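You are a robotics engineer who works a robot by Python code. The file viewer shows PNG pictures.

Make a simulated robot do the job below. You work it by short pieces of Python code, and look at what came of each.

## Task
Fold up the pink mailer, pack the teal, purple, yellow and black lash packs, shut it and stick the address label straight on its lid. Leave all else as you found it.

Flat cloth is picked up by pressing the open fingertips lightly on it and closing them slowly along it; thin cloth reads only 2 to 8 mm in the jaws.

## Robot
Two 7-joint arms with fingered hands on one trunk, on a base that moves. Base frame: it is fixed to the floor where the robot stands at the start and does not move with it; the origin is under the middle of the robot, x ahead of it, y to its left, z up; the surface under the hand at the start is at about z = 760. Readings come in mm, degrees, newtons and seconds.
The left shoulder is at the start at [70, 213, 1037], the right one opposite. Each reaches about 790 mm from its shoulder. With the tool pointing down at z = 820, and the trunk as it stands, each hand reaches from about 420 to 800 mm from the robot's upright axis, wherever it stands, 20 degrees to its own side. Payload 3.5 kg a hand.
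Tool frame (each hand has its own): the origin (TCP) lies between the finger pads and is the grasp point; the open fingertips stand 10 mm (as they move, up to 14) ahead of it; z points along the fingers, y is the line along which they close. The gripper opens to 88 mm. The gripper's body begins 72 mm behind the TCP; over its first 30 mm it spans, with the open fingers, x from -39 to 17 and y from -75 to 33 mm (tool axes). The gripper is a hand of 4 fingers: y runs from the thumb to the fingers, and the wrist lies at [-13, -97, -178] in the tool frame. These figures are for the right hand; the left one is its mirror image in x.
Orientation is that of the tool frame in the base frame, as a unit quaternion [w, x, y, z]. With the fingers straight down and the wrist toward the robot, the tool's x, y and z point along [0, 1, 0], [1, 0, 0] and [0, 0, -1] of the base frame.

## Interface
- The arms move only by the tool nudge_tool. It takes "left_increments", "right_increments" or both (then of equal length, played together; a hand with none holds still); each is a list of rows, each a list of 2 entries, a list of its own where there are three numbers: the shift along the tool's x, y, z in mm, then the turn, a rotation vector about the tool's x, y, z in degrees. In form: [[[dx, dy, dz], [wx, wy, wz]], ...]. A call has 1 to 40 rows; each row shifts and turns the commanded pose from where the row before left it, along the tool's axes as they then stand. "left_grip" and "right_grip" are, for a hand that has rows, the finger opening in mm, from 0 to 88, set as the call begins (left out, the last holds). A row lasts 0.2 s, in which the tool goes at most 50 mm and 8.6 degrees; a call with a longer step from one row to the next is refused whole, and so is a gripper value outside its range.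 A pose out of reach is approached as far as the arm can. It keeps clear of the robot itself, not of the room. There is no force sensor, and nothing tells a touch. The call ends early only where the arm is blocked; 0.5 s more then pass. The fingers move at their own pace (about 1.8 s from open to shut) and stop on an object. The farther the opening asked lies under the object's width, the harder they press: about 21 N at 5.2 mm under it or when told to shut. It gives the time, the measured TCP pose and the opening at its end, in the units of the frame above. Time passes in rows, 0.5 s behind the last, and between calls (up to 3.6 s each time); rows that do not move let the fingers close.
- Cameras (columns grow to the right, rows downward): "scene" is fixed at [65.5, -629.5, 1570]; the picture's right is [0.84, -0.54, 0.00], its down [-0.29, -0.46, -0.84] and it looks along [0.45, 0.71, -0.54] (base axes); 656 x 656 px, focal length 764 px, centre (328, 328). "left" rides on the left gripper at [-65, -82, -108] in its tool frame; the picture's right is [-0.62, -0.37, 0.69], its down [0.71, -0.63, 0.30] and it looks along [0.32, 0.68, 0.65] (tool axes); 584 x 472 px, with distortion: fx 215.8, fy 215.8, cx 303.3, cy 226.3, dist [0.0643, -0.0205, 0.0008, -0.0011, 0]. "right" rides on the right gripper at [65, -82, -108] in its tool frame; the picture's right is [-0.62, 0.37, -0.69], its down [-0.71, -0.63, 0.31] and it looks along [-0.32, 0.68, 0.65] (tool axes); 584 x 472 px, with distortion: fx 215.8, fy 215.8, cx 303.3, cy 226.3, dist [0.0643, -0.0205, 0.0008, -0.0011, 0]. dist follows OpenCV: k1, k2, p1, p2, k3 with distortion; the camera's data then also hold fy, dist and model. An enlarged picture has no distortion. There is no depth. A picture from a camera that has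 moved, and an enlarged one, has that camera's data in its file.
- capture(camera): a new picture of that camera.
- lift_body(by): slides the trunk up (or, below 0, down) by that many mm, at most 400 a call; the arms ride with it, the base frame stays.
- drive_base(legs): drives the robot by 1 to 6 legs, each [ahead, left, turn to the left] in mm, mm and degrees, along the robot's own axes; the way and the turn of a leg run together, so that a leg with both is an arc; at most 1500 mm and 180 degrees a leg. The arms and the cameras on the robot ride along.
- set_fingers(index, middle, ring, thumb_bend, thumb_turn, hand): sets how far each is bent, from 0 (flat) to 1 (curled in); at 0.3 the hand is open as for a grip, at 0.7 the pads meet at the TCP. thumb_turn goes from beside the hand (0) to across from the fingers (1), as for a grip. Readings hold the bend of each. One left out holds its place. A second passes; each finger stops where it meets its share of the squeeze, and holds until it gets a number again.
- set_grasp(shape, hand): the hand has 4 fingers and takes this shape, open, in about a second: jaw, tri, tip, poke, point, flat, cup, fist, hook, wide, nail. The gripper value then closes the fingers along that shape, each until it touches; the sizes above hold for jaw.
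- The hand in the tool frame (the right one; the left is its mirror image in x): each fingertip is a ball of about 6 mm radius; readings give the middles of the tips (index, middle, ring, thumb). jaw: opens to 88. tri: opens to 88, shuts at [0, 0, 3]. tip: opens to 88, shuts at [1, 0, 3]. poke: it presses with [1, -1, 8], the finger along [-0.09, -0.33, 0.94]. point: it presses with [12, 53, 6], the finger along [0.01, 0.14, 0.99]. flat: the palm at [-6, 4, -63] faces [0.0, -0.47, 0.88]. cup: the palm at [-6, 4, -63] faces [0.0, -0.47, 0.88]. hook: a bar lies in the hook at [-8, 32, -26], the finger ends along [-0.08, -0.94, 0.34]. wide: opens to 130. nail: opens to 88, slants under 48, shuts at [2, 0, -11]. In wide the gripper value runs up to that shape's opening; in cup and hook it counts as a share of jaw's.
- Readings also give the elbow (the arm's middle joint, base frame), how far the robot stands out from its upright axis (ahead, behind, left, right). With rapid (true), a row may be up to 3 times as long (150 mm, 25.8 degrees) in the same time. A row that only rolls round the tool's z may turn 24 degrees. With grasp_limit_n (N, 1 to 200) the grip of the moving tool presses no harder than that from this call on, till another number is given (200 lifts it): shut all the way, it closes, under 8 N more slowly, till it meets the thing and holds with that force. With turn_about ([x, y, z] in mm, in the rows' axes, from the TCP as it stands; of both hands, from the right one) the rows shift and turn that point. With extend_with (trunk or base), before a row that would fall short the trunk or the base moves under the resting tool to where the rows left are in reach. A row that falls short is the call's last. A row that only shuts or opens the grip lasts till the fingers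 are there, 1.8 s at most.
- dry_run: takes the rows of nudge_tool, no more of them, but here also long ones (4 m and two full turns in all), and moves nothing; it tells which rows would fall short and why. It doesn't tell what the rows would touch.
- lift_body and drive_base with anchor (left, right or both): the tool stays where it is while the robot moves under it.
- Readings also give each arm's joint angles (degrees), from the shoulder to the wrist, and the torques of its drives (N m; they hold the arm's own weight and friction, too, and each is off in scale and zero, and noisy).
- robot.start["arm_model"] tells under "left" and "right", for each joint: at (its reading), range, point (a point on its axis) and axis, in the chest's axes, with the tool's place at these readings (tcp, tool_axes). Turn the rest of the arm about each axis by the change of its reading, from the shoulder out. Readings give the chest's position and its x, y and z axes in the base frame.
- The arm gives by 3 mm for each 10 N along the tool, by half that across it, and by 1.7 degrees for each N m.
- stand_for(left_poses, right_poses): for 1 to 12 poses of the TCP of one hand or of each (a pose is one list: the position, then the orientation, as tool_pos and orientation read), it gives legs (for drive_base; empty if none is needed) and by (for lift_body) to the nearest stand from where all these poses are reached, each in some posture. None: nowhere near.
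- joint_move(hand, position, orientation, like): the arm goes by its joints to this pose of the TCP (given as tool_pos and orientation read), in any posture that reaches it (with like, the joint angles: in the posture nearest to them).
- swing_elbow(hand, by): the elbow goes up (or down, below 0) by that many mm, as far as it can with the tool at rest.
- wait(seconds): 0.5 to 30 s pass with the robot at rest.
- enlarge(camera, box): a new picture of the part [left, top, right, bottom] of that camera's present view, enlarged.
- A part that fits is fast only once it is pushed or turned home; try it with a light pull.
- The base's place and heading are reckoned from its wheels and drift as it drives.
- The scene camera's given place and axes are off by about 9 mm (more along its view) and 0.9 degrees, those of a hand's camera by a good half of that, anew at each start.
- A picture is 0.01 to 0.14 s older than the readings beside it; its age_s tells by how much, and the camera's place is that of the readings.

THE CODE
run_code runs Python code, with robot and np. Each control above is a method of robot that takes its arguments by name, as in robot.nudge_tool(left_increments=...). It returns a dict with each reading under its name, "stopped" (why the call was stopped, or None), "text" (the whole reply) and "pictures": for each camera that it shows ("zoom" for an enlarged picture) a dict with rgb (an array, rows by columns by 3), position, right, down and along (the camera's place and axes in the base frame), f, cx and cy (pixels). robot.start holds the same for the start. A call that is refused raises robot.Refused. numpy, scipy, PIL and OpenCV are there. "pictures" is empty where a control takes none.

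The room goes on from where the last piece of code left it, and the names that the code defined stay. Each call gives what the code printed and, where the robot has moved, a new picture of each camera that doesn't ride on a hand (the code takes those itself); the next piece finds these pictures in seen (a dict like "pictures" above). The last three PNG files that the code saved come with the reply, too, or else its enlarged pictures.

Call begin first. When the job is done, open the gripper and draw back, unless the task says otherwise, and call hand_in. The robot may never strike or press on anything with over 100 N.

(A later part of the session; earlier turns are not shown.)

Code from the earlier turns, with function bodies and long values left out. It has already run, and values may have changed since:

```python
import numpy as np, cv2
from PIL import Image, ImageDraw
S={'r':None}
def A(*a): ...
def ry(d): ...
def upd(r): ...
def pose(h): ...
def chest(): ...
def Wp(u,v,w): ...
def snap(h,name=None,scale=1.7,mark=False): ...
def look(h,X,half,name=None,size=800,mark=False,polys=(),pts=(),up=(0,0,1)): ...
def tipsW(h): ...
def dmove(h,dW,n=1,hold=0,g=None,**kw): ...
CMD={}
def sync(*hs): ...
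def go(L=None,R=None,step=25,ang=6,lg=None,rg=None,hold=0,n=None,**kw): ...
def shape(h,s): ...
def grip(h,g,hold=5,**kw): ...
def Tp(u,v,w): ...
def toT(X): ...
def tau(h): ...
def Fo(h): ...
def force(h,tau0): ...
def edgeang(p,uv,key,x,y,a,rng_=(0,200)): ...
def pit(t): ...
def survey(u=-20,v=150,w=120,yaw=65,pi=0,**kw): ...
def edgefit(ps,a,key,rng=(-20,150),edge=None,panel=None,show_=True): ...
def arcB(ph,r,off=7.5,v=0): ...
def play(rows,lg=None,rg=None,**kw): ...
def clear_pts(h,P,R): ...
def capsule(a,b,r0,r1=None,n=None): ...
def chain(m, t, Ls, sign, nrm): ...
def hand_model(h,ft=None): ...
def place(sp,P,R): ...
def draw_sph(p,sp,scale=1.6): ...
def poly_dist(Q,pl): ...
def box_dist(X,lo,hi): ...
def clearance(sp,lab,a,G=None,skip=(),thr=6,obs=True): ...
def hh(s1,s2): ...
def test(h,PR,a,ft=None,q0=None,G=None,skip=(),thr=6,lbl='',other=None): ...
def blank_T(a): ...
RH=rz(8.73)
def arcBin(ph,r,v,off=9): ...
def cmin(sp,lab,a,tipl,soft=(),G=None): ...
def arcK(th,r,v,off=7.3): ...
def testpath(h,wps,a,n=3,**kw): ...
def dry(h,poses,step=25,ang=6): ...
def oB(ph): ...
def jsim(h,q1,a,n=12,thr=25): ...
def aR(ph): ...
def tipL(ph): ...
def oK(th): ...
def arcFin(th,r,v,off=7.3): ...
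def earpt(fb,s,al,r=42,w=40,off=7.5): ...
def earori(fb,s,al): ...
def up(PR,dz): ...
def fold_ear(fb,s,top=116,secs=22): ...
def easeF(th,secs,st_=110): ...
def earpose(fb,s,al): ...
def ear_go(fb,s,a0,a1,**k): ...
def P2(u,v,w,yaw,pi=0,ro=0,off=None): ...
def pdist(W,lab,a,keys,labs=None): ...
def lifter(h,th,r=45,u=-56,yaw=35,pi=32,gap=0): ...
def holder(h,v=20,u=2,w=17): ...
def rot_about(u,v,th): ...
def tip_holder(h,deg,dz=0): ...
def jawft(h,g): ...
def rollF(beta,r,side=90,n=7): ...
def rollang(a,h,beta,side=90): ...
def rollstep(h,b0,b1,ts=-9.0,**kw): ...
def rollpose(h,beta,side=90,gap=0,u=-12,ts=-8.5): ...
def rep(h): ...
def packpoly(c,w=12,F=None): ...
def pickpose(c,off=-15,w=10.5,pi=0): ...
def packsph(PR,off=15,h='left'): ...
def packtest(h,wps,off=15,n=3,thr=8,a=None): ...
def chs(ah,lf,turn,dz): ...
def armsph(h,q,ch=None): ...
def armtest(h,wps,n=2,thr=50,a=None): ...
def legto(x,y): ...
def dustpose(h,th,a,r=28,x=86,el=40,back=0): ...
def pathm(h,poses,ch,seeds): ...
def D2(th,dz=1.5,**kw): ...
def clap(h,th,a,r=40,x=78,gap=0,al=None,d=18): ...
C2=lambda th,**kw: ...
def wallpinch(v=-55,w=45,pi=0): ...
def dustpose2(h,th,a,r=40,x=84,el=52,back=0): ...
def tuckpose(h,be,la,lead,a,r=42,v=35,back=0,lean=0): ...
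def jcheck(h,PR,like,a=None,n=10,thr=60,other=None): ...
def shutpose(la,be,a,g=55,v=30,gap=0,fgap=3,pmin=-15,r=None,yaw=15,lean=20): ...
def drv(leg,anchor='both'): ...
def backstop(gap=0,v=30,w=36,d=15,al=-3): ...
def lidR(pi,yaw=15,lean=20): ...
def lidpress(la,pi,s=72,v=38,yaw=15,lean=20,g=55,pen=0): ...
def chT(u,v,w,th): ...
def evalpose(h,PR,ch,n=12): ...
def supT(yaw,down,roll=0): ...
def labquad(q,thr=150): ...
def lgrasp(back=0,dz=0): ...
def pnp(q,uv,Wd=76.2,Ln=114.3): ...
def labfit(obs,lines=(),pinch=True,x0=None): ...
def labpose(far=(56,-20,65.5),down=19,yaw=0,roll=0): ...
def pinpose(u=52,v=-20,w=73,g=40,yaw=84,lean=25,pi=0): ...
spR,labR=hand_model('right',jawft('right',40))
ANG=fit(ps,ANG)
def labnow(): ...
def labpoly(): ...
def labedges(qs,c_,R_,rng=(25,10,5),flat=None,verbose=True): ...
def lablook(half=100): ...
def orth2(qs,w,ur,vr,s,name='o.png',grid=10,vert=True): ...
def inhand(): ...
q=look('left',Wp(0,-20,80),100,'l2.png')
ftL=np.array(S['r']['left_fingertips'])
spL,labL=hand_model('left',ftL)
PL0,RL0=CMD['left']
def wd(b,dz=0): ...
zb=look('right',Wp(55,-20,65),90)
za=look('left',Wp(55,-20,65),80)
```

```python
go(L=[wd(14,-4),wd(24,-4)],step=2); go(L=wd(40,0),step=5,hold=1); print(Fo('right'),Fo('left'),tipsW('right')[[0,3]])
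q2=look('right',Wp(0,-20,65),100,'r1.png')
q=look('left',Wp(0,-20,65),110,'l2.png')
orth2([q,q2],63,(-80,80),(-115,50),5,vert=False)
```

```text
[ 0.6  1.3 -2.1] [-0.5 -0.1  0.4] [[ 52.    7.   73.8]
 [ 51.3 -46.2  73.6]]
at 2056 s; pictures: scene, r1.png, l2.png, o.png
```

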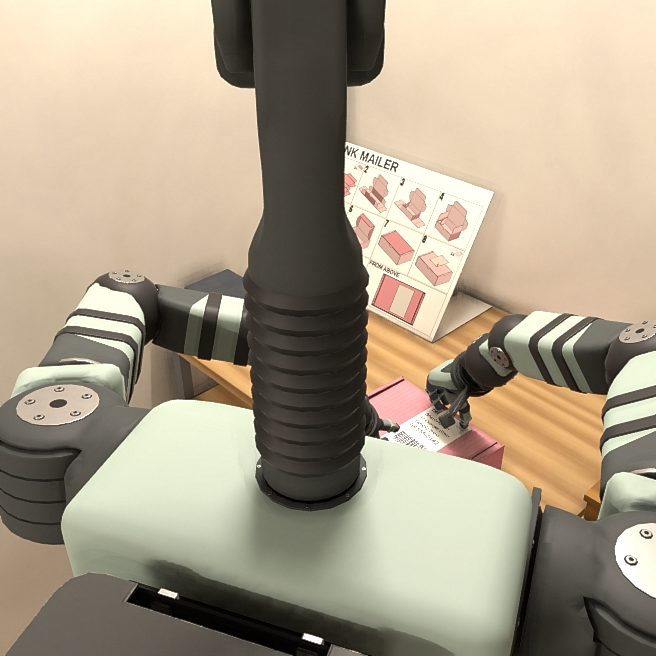

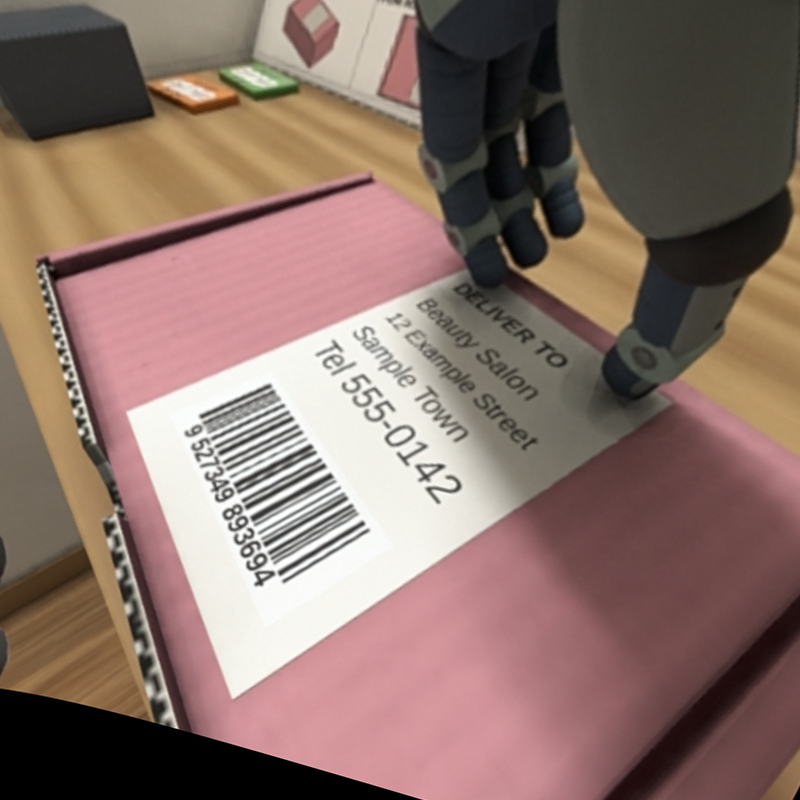

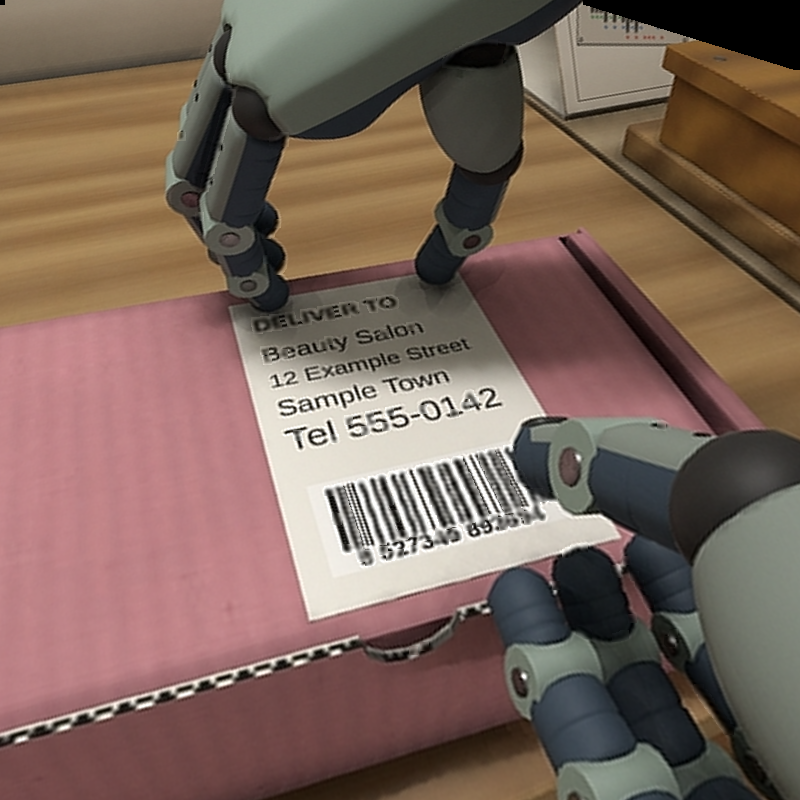

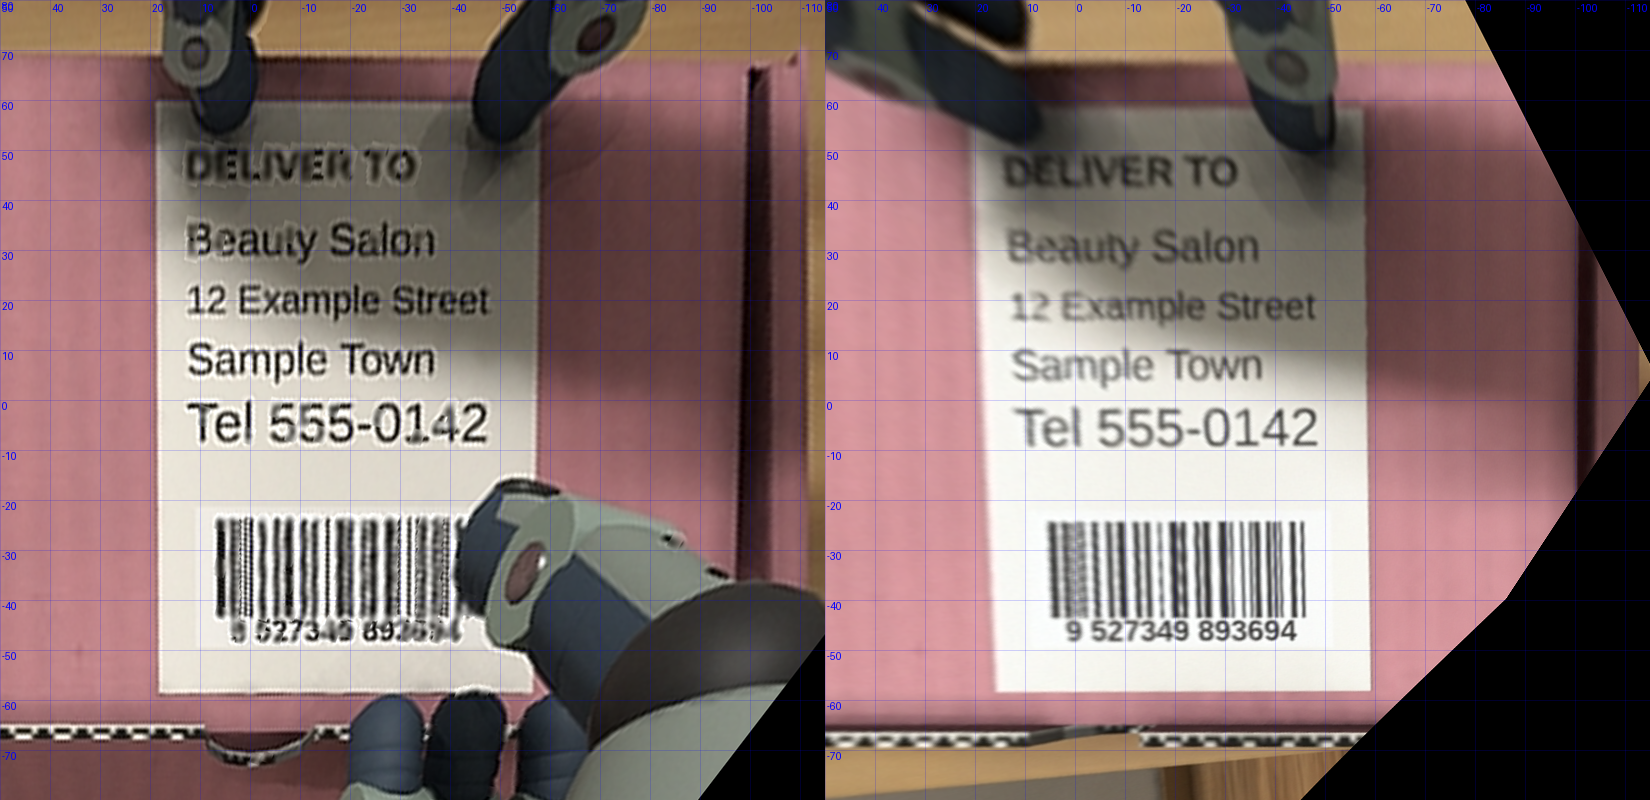

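```python
def pressN(F,maxn=10,hold=6):
    for k in range(maxn):
        f=Fo('right')
        if f[2]<-F: break
        dmove('right',(0,0,-1.2))
    play({'right':[[[0,0,0],[0,0,0]]]*hold}); print('pressed',tipsW('right')[[0,3]].round(1).tolist(),Fo('right'))
pressN(9)
Lb=(PL0+RH@A(-95,60,35),RL0); armtest('left',[Lb],n=2)
go(L=Lb,step=12)
def pressat(u,v=-19.5,F=9,g=40):
    w0=74.0-(52-u)*0.045
    go(R=up(CMD['right'],9),step=5)
    go(R=pinpose(u=u,v=v,w=w0+6,g=g,lean=-15,pi=1.4),step=10,rg=g,hold=1); go(R=pinpose(u=u,v=v,w=w0+1,g=g,lean=-15,pi=1.4),step=3); pressN(F)
pressat(25); pressat(0)
q=look('left',Wp(0,-20,65),120,'l2.png')
q2=look('right',Wp(0,-20,65),100,'r1.png')
```

```text
pressed [[52.0, 8.9, 72.8], [51.1, -44.0, 72.7]] [ 2.8  3.2 -9.7]
0.5 e0 m24 [84, 39, 81, 113, 60, 33, 127] {} {}
1.0 e0 m24 [86, 48, 81, 118, 60, 30, 123] {} {}
pressed [[25.4, 8.0, 72.2], [25.0, -45.5, 72.8]] [ 0.   2.4 -7.9]
pressed [[2.1, 7.1, 71.3], [1.6, -47.4, 71.4]] [ 1.9  2.8 -8.6]
at 2074 s; pictures: scene, l2.png, r1.png
```

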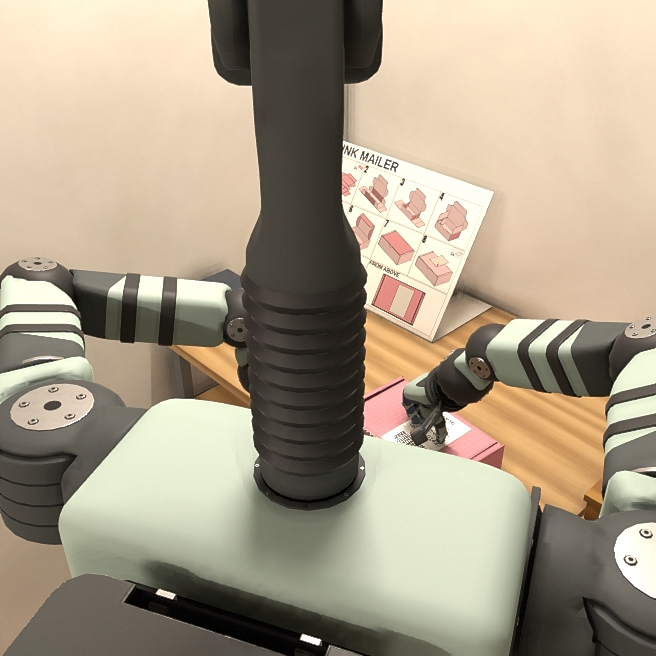

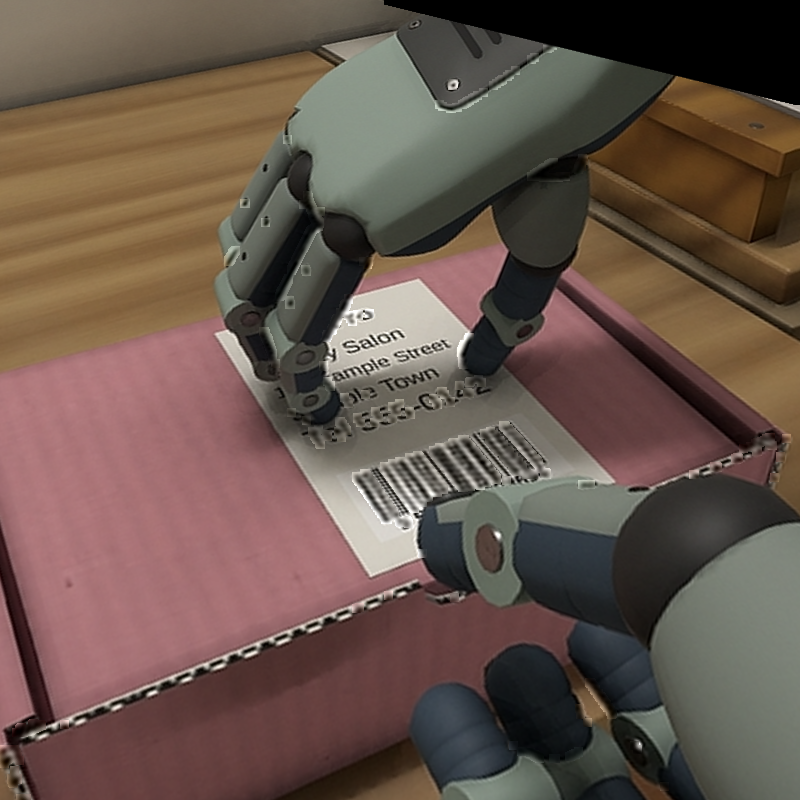

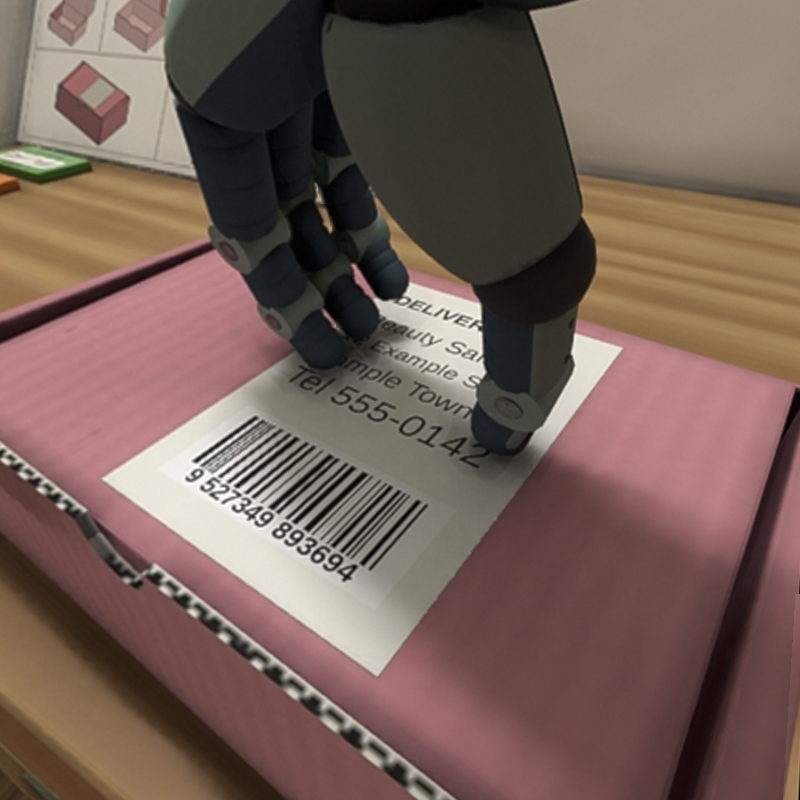

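```python
armtest('right',[pinpose(u=-46,v=-19.5,w=78,lean=-15,pi=1.4)],n=1)
WL=place(hand_model('left',np.array(S['r']['left_fingertips']))[0],*CMD['left']); print(hh(place(spR,*pinpose(u=-46,v=-19.5,w=78,lean=-15)),WL))
pressat(-24); pressat(-46,F=8)
for u in (-32,0,32): pressat(u,g=6,F=12 if u==0 else 9)
go(R=up(CMD['right'],15),step=5); go(R=pinpose(u=20,v=-60,w=150,lean=-15),rg=60,step=15,hold=2)
q=look('left',Wp(0,-10,65),130,'l2.png')
q2=look('right',Wp(0,0,65),130,'r1.png')
orth2([q,q2],63,(-80,80),(-120,120),3.6,vert=False,grid=20)
```

```text
1.0 e0 m29 [92, 6, 62, 80, 32, 20, -75] {} {'t3/lid': 10, 't0/lid': 11, 't1/lid': 14, 't3/front': 15, 't3/tuck': 15, 't0/front': 16, 't0/tuck': 16, 't2/lid': 19}
54.981295609254346
pressed [[-22.8, 6.8, 69.3], [-23.3, -47.3, 70.5]] [  2.5   4.  -12.7]
pressed [[-44.3, 5.6, 68.2], [-45.2, -47.9, 67.6]] [ 0.6  2.2 -6.5]
pressed [[-32.7, -10.8, 69.8], [-29.8, -28.4, 70.9]] [ 0.8  2.7 -9.2]
pressed [[0.1, -10.7, 71.2], [3.0, -29.3, 72.2]] [  1.7   3.  -10.2]
pressed [[32.9, -11.8, 70.5], [35.2, -30.5, 72.4]] [  3.5   2.8 -10.4]
at 2106 s; pictures: scene, l2.png, r1.png, o.png
```

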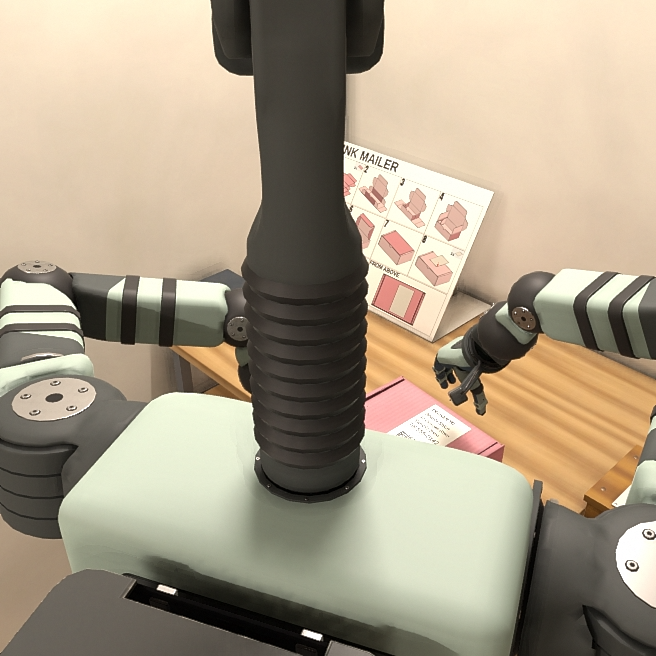

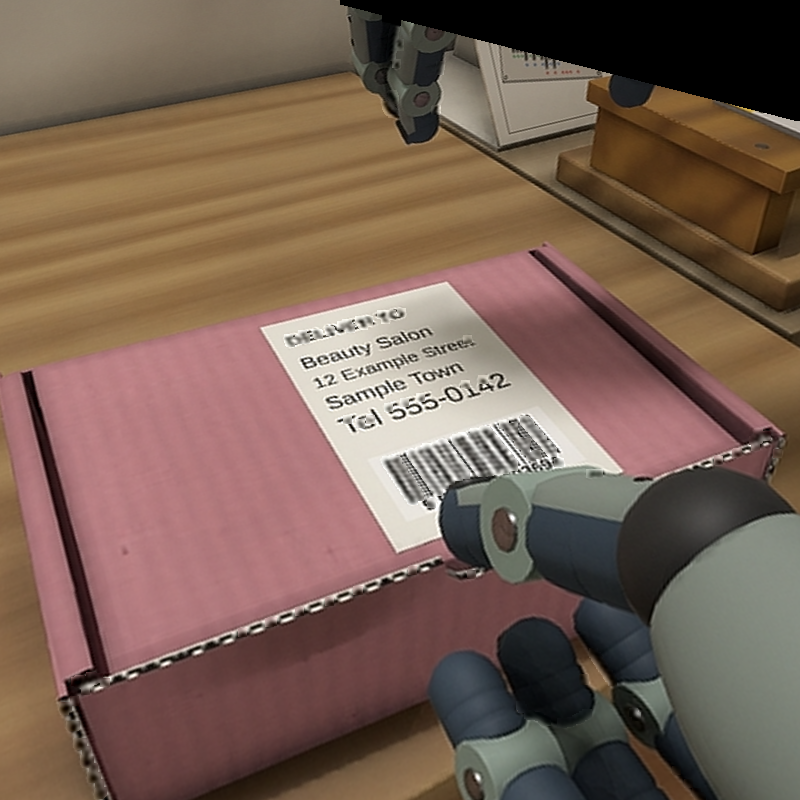

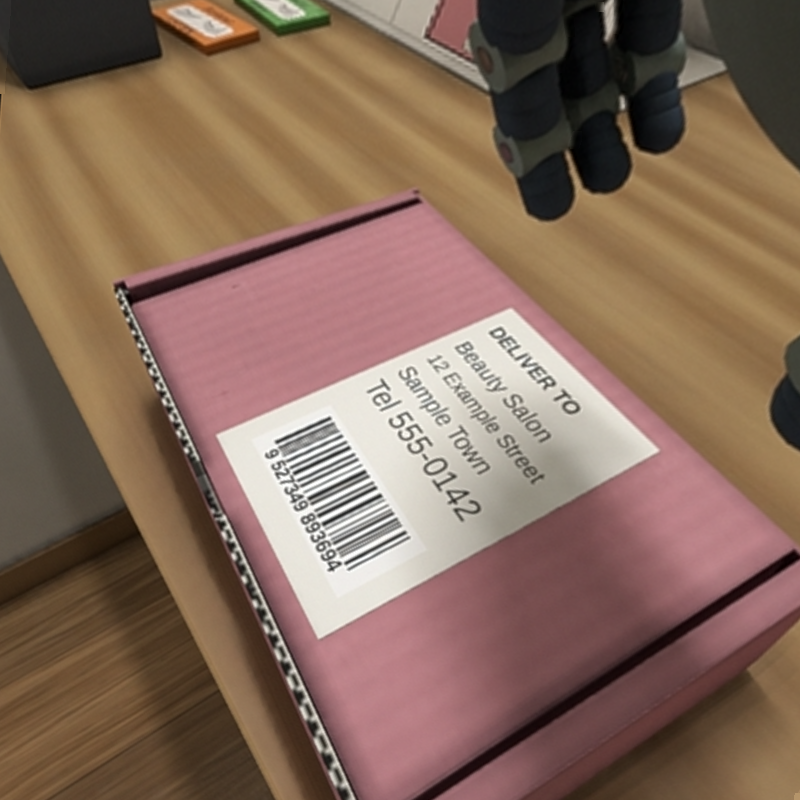

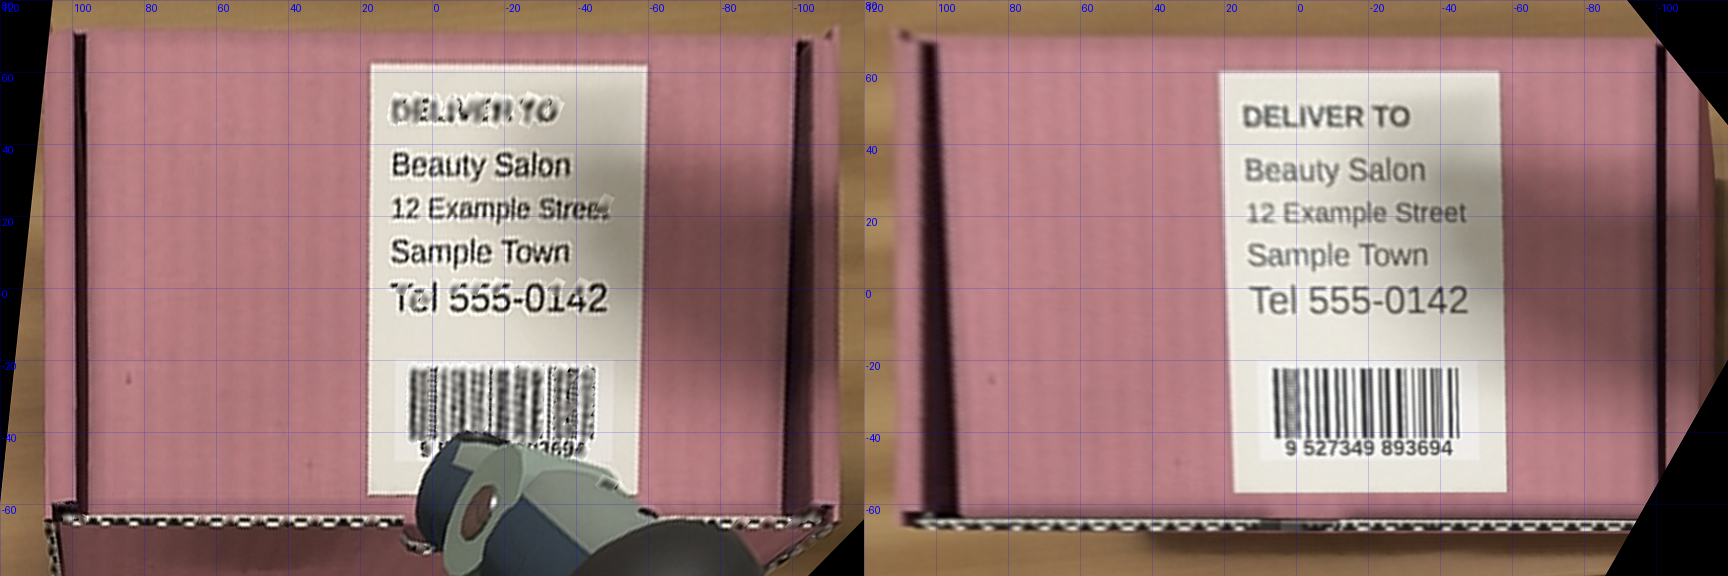

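```python
def labmeas(q):
    Rl=RH@ry(-2.4); return labedges([q],Wp(2,-19,63),Rl,rng=(20,8,4))
qa_=look('left',Wp(0,-10,65),130); labmeas(qa_)
go(R=pinpose(u=3,v=-51,w=80,g=30,lean=-15,pi=1.4),rg=30,step=12,hold=3)
go(R=pinpose(u=3,v=-51,w=73,g=30,lean=-15,pi=1.4),step=3); pressN(5,hold=1)
grip('right',20,hold=5); print(S['r']['right_grip_width'],tipsW('right')[[0,3]].round(1).tolist(),Fo('right'))
q2=look('right',Wp(0,-30,65),100,'r0.png')
go(R=up(CMD['right'],15),step=5); go(R=pinpose(u=20,v=-60,w=150,lean=-15),rg=60,step=15,hold=2)
qb_=look('left',Wp(0,-10,65),130); labmeas(qb_)
q2=look('right',Wp(0,0,65),130)
orth2([qa_,qb_],63,(-80,80),(-120,120),3.6,vert=False,grid=20)
```

```text
n 60 med 0.02 ypr [ 0.5 -2.3  0.4] corners [[58.6, 18.1, 65.5], [59.2, -58.1, 65.0], [-55.0, -59.0, 60.5], [-55.6, 17.2, 61.0]]
pressed [[4.3, -31.4, 70.9], [5.8, -72.7, 70.3]] [ 0.7  1.3 -4. ]
18.2 [[4.6, -35.4, 70.1], [5.8, -67.1, 71.5]] [ 0.5  1.4 -3.1]
n 61 med 0.03 ypr [ 0.5 -2.2  0.5] corners [[58.6, 18.2, 65.5], [59.2, -58.0, 64.9], [-55.0, -58.9, 60.5], [-55.6, 17.3, 61.1]]
at 2114 s; pictures: scene, r0.png, o.png
```

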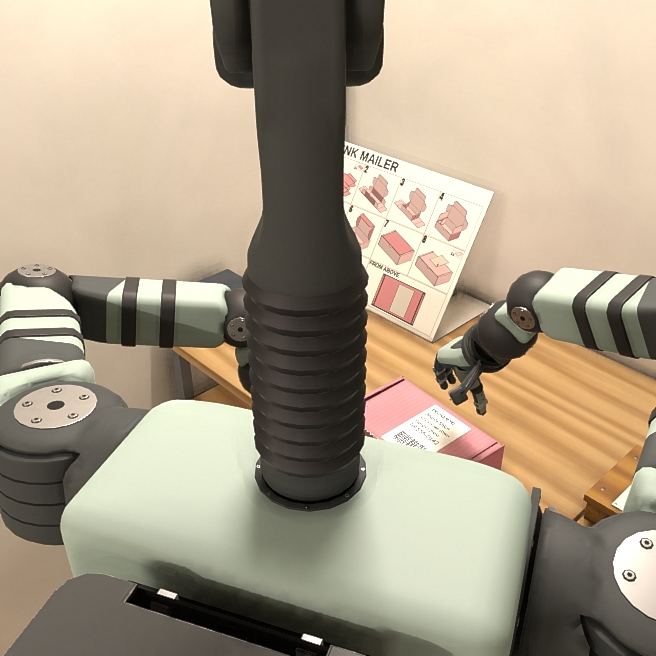

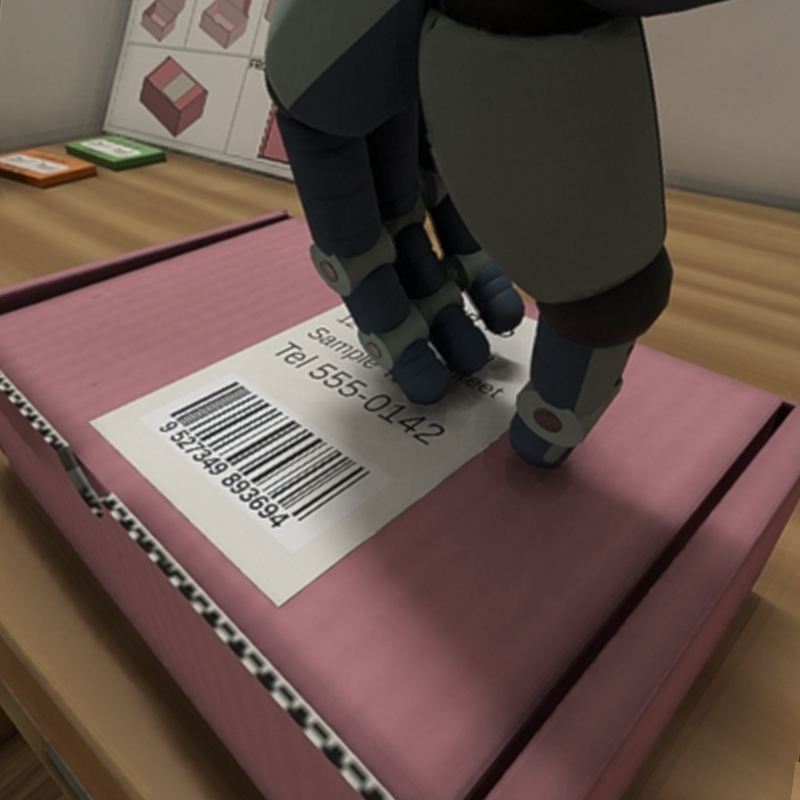

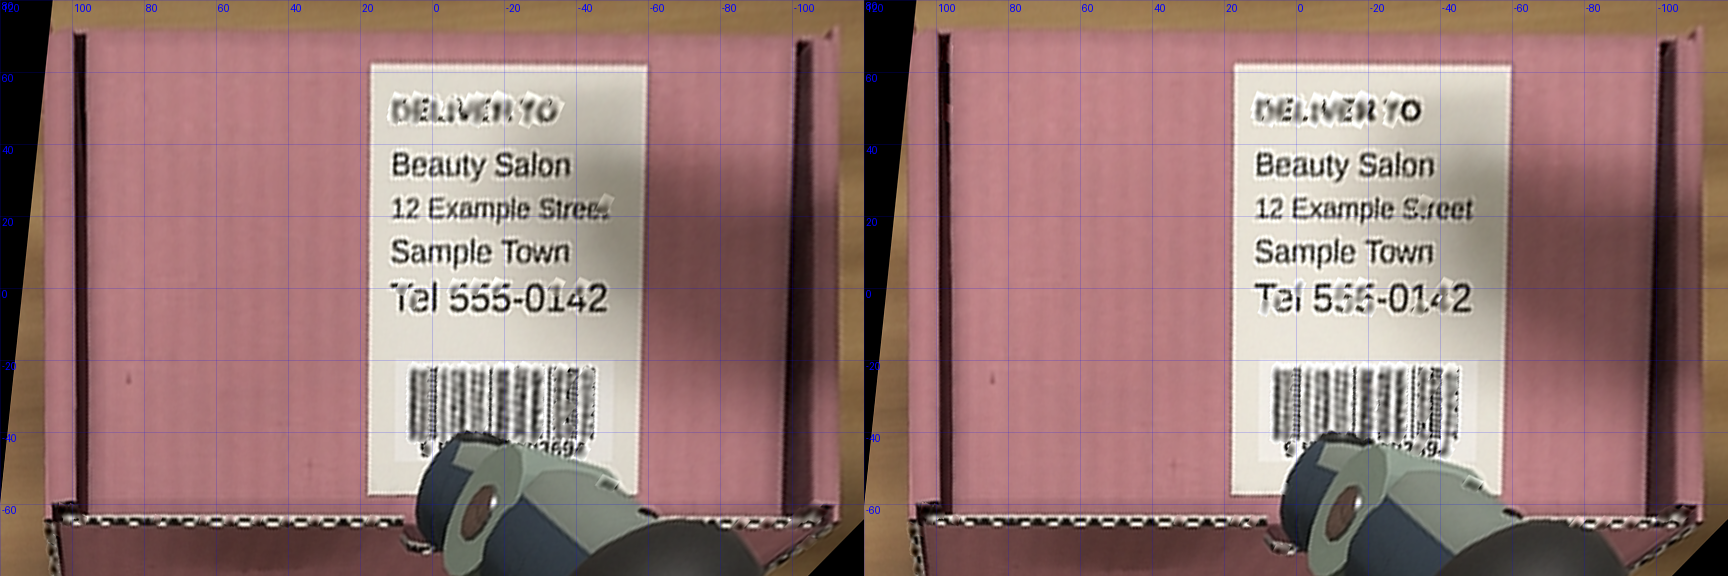

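```python
go(R=up(CMD['right'],70),L=up(CMD['left'],70),step=15)
shape('left','jaw'); sync()
play({'left':[[[0,0,0],[0,0,0]]]*5,'right':[[[0,0,0],[0,0,0]]]*5},lg=88,rg=88,grasp_limit_n=200)
c,Cm=chest(); d=Cm.T@(Tp(-740,-80,416)-c); print(d)
drv([float(d[0]),float(d[1]),-28*0],anchor=None) if 0 else None
d=Cm.T@(Tp(-760,-300,416)-c); drv([float(d[0]),float(d[1]),0],anchor=None)
upd(robot.wait(seconds=10))
p=snap('scene'); s0=robot.start['pictures']['scene']['rgb']
I=Image.new('RGB',(1312,656)); I.paste(Image.fromarray(np.asarray(s0).astype(np.uint8)),(0,0)); I.paste(Image.fromarray(np.asarray(p['rgb']).astype(np.uint8)),(656,0)); I.resize((1840,920),Image.LANCZOS).save('cmp.png')
q2=look('right',Wp(0,0,50),170,'r1.png'); q=look('left',Wp(0,0,50),170,'l2.png')
print(toT(pose('left')[0]),toT(pose('right')[0]))
```

```text
[-31.3 316.4   2.4]
None [-18.1, -359.6, 37.4] [-760. -299.  414.] elbows [-698.  196.  432.] [-329. -384.  497.]
[-381.5   77.4  200.2] [-229.2  -35.7  221.5]
at 2133 s; pictures: scene, cmp.png, r1.png, l2.png
```

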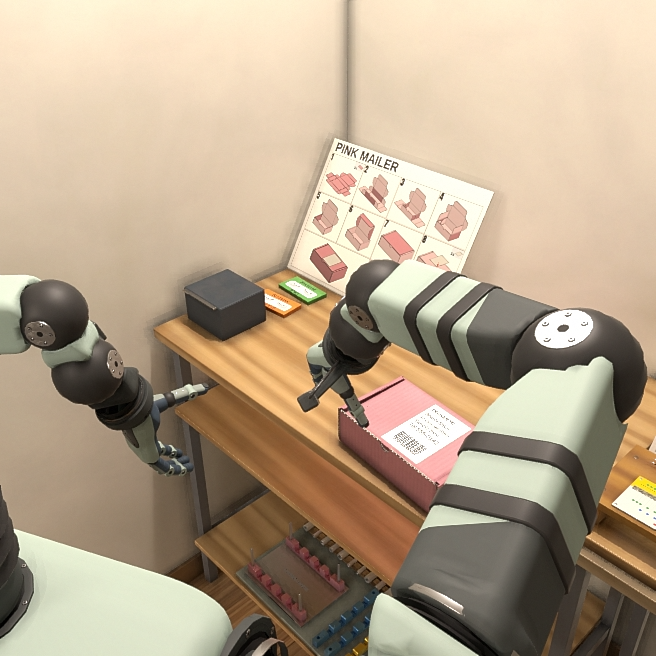

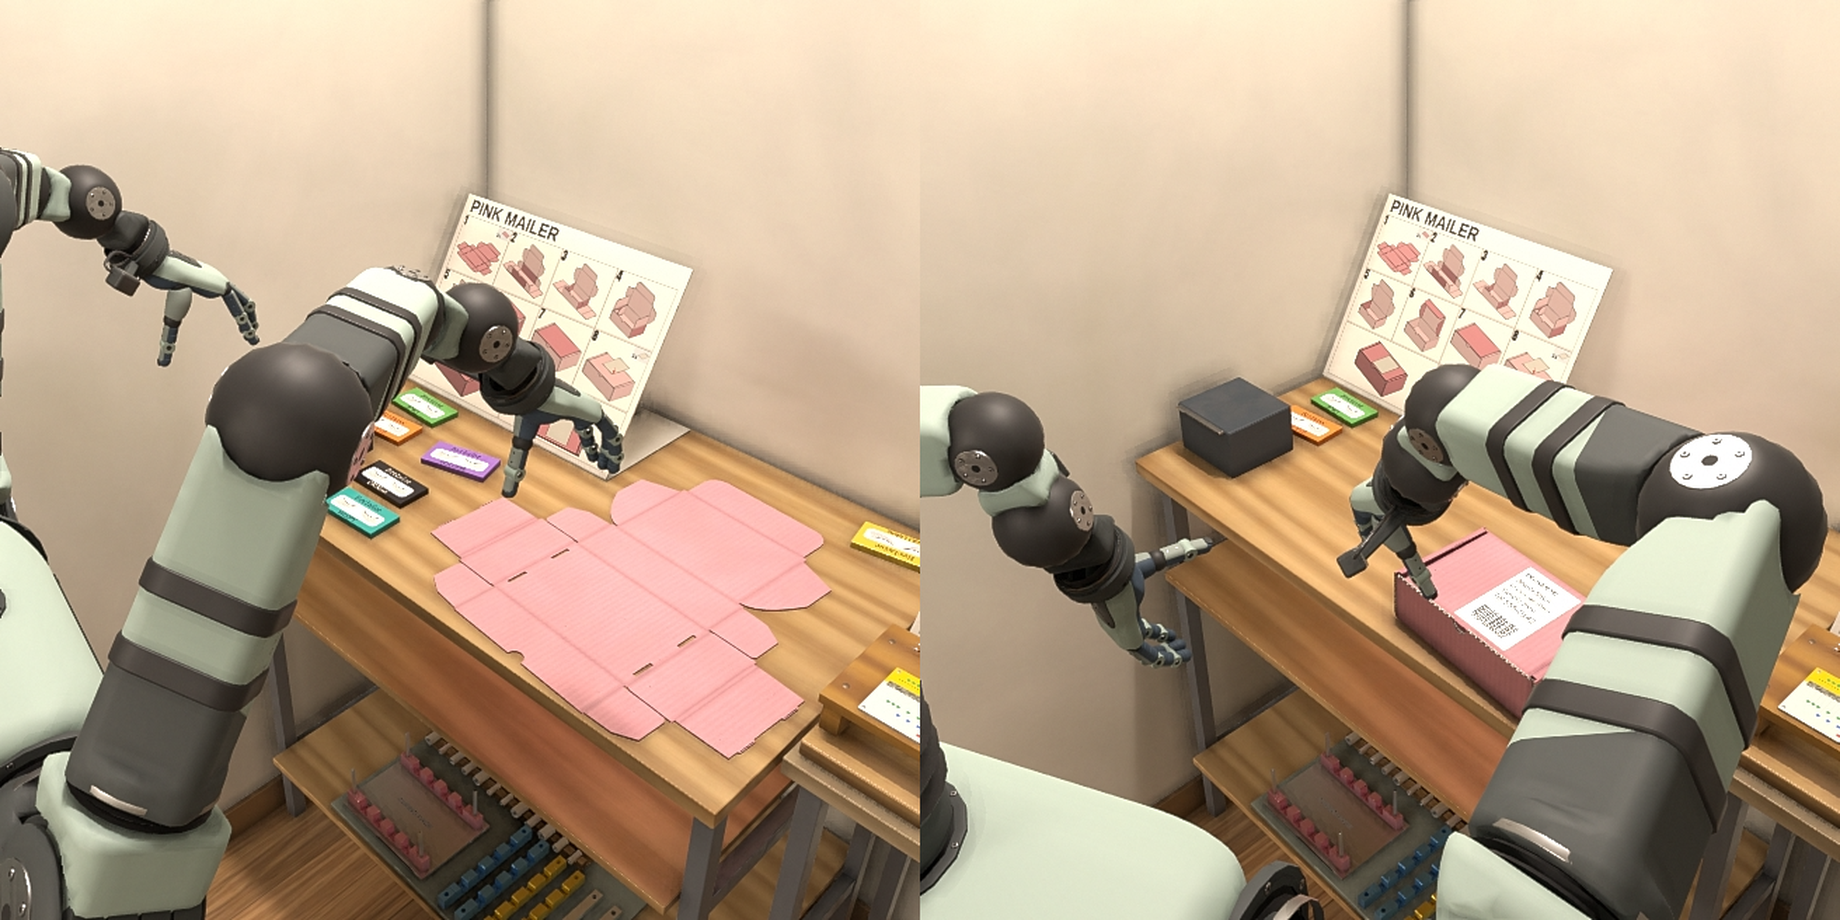

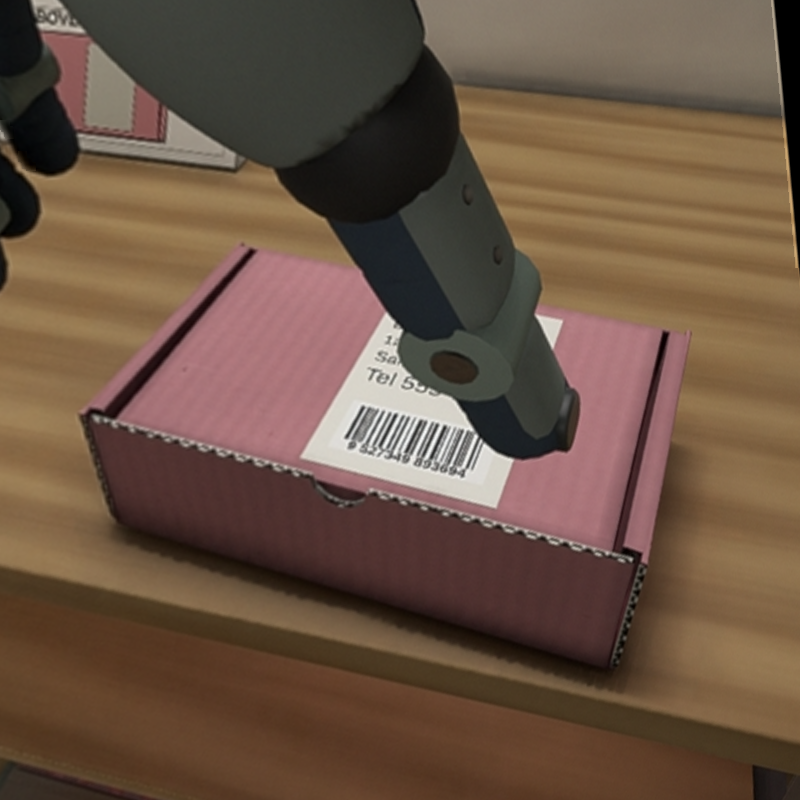

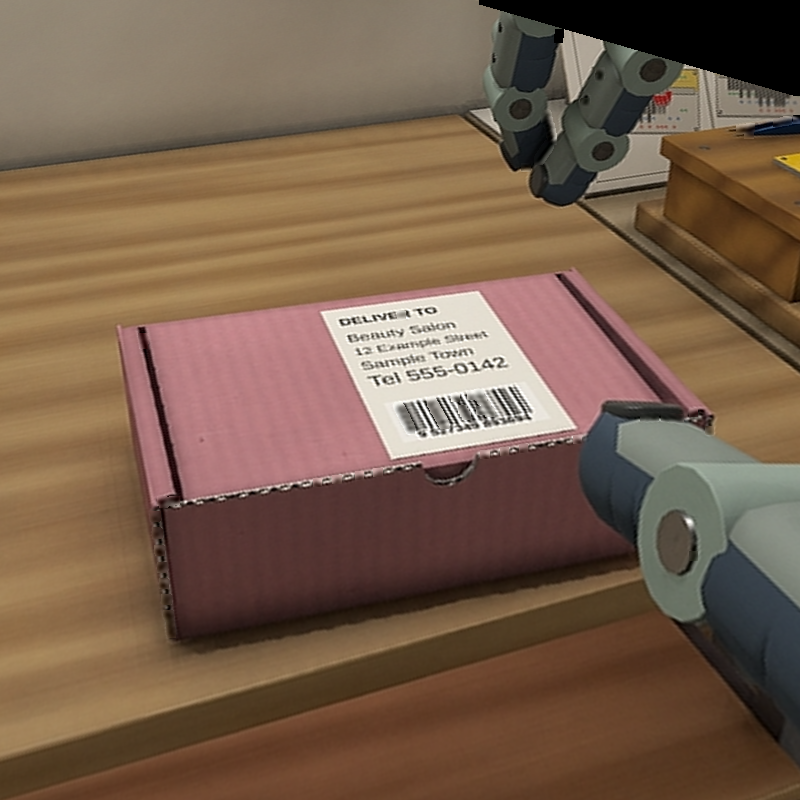

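Request:
hand_in()

```text
Handed in.
```

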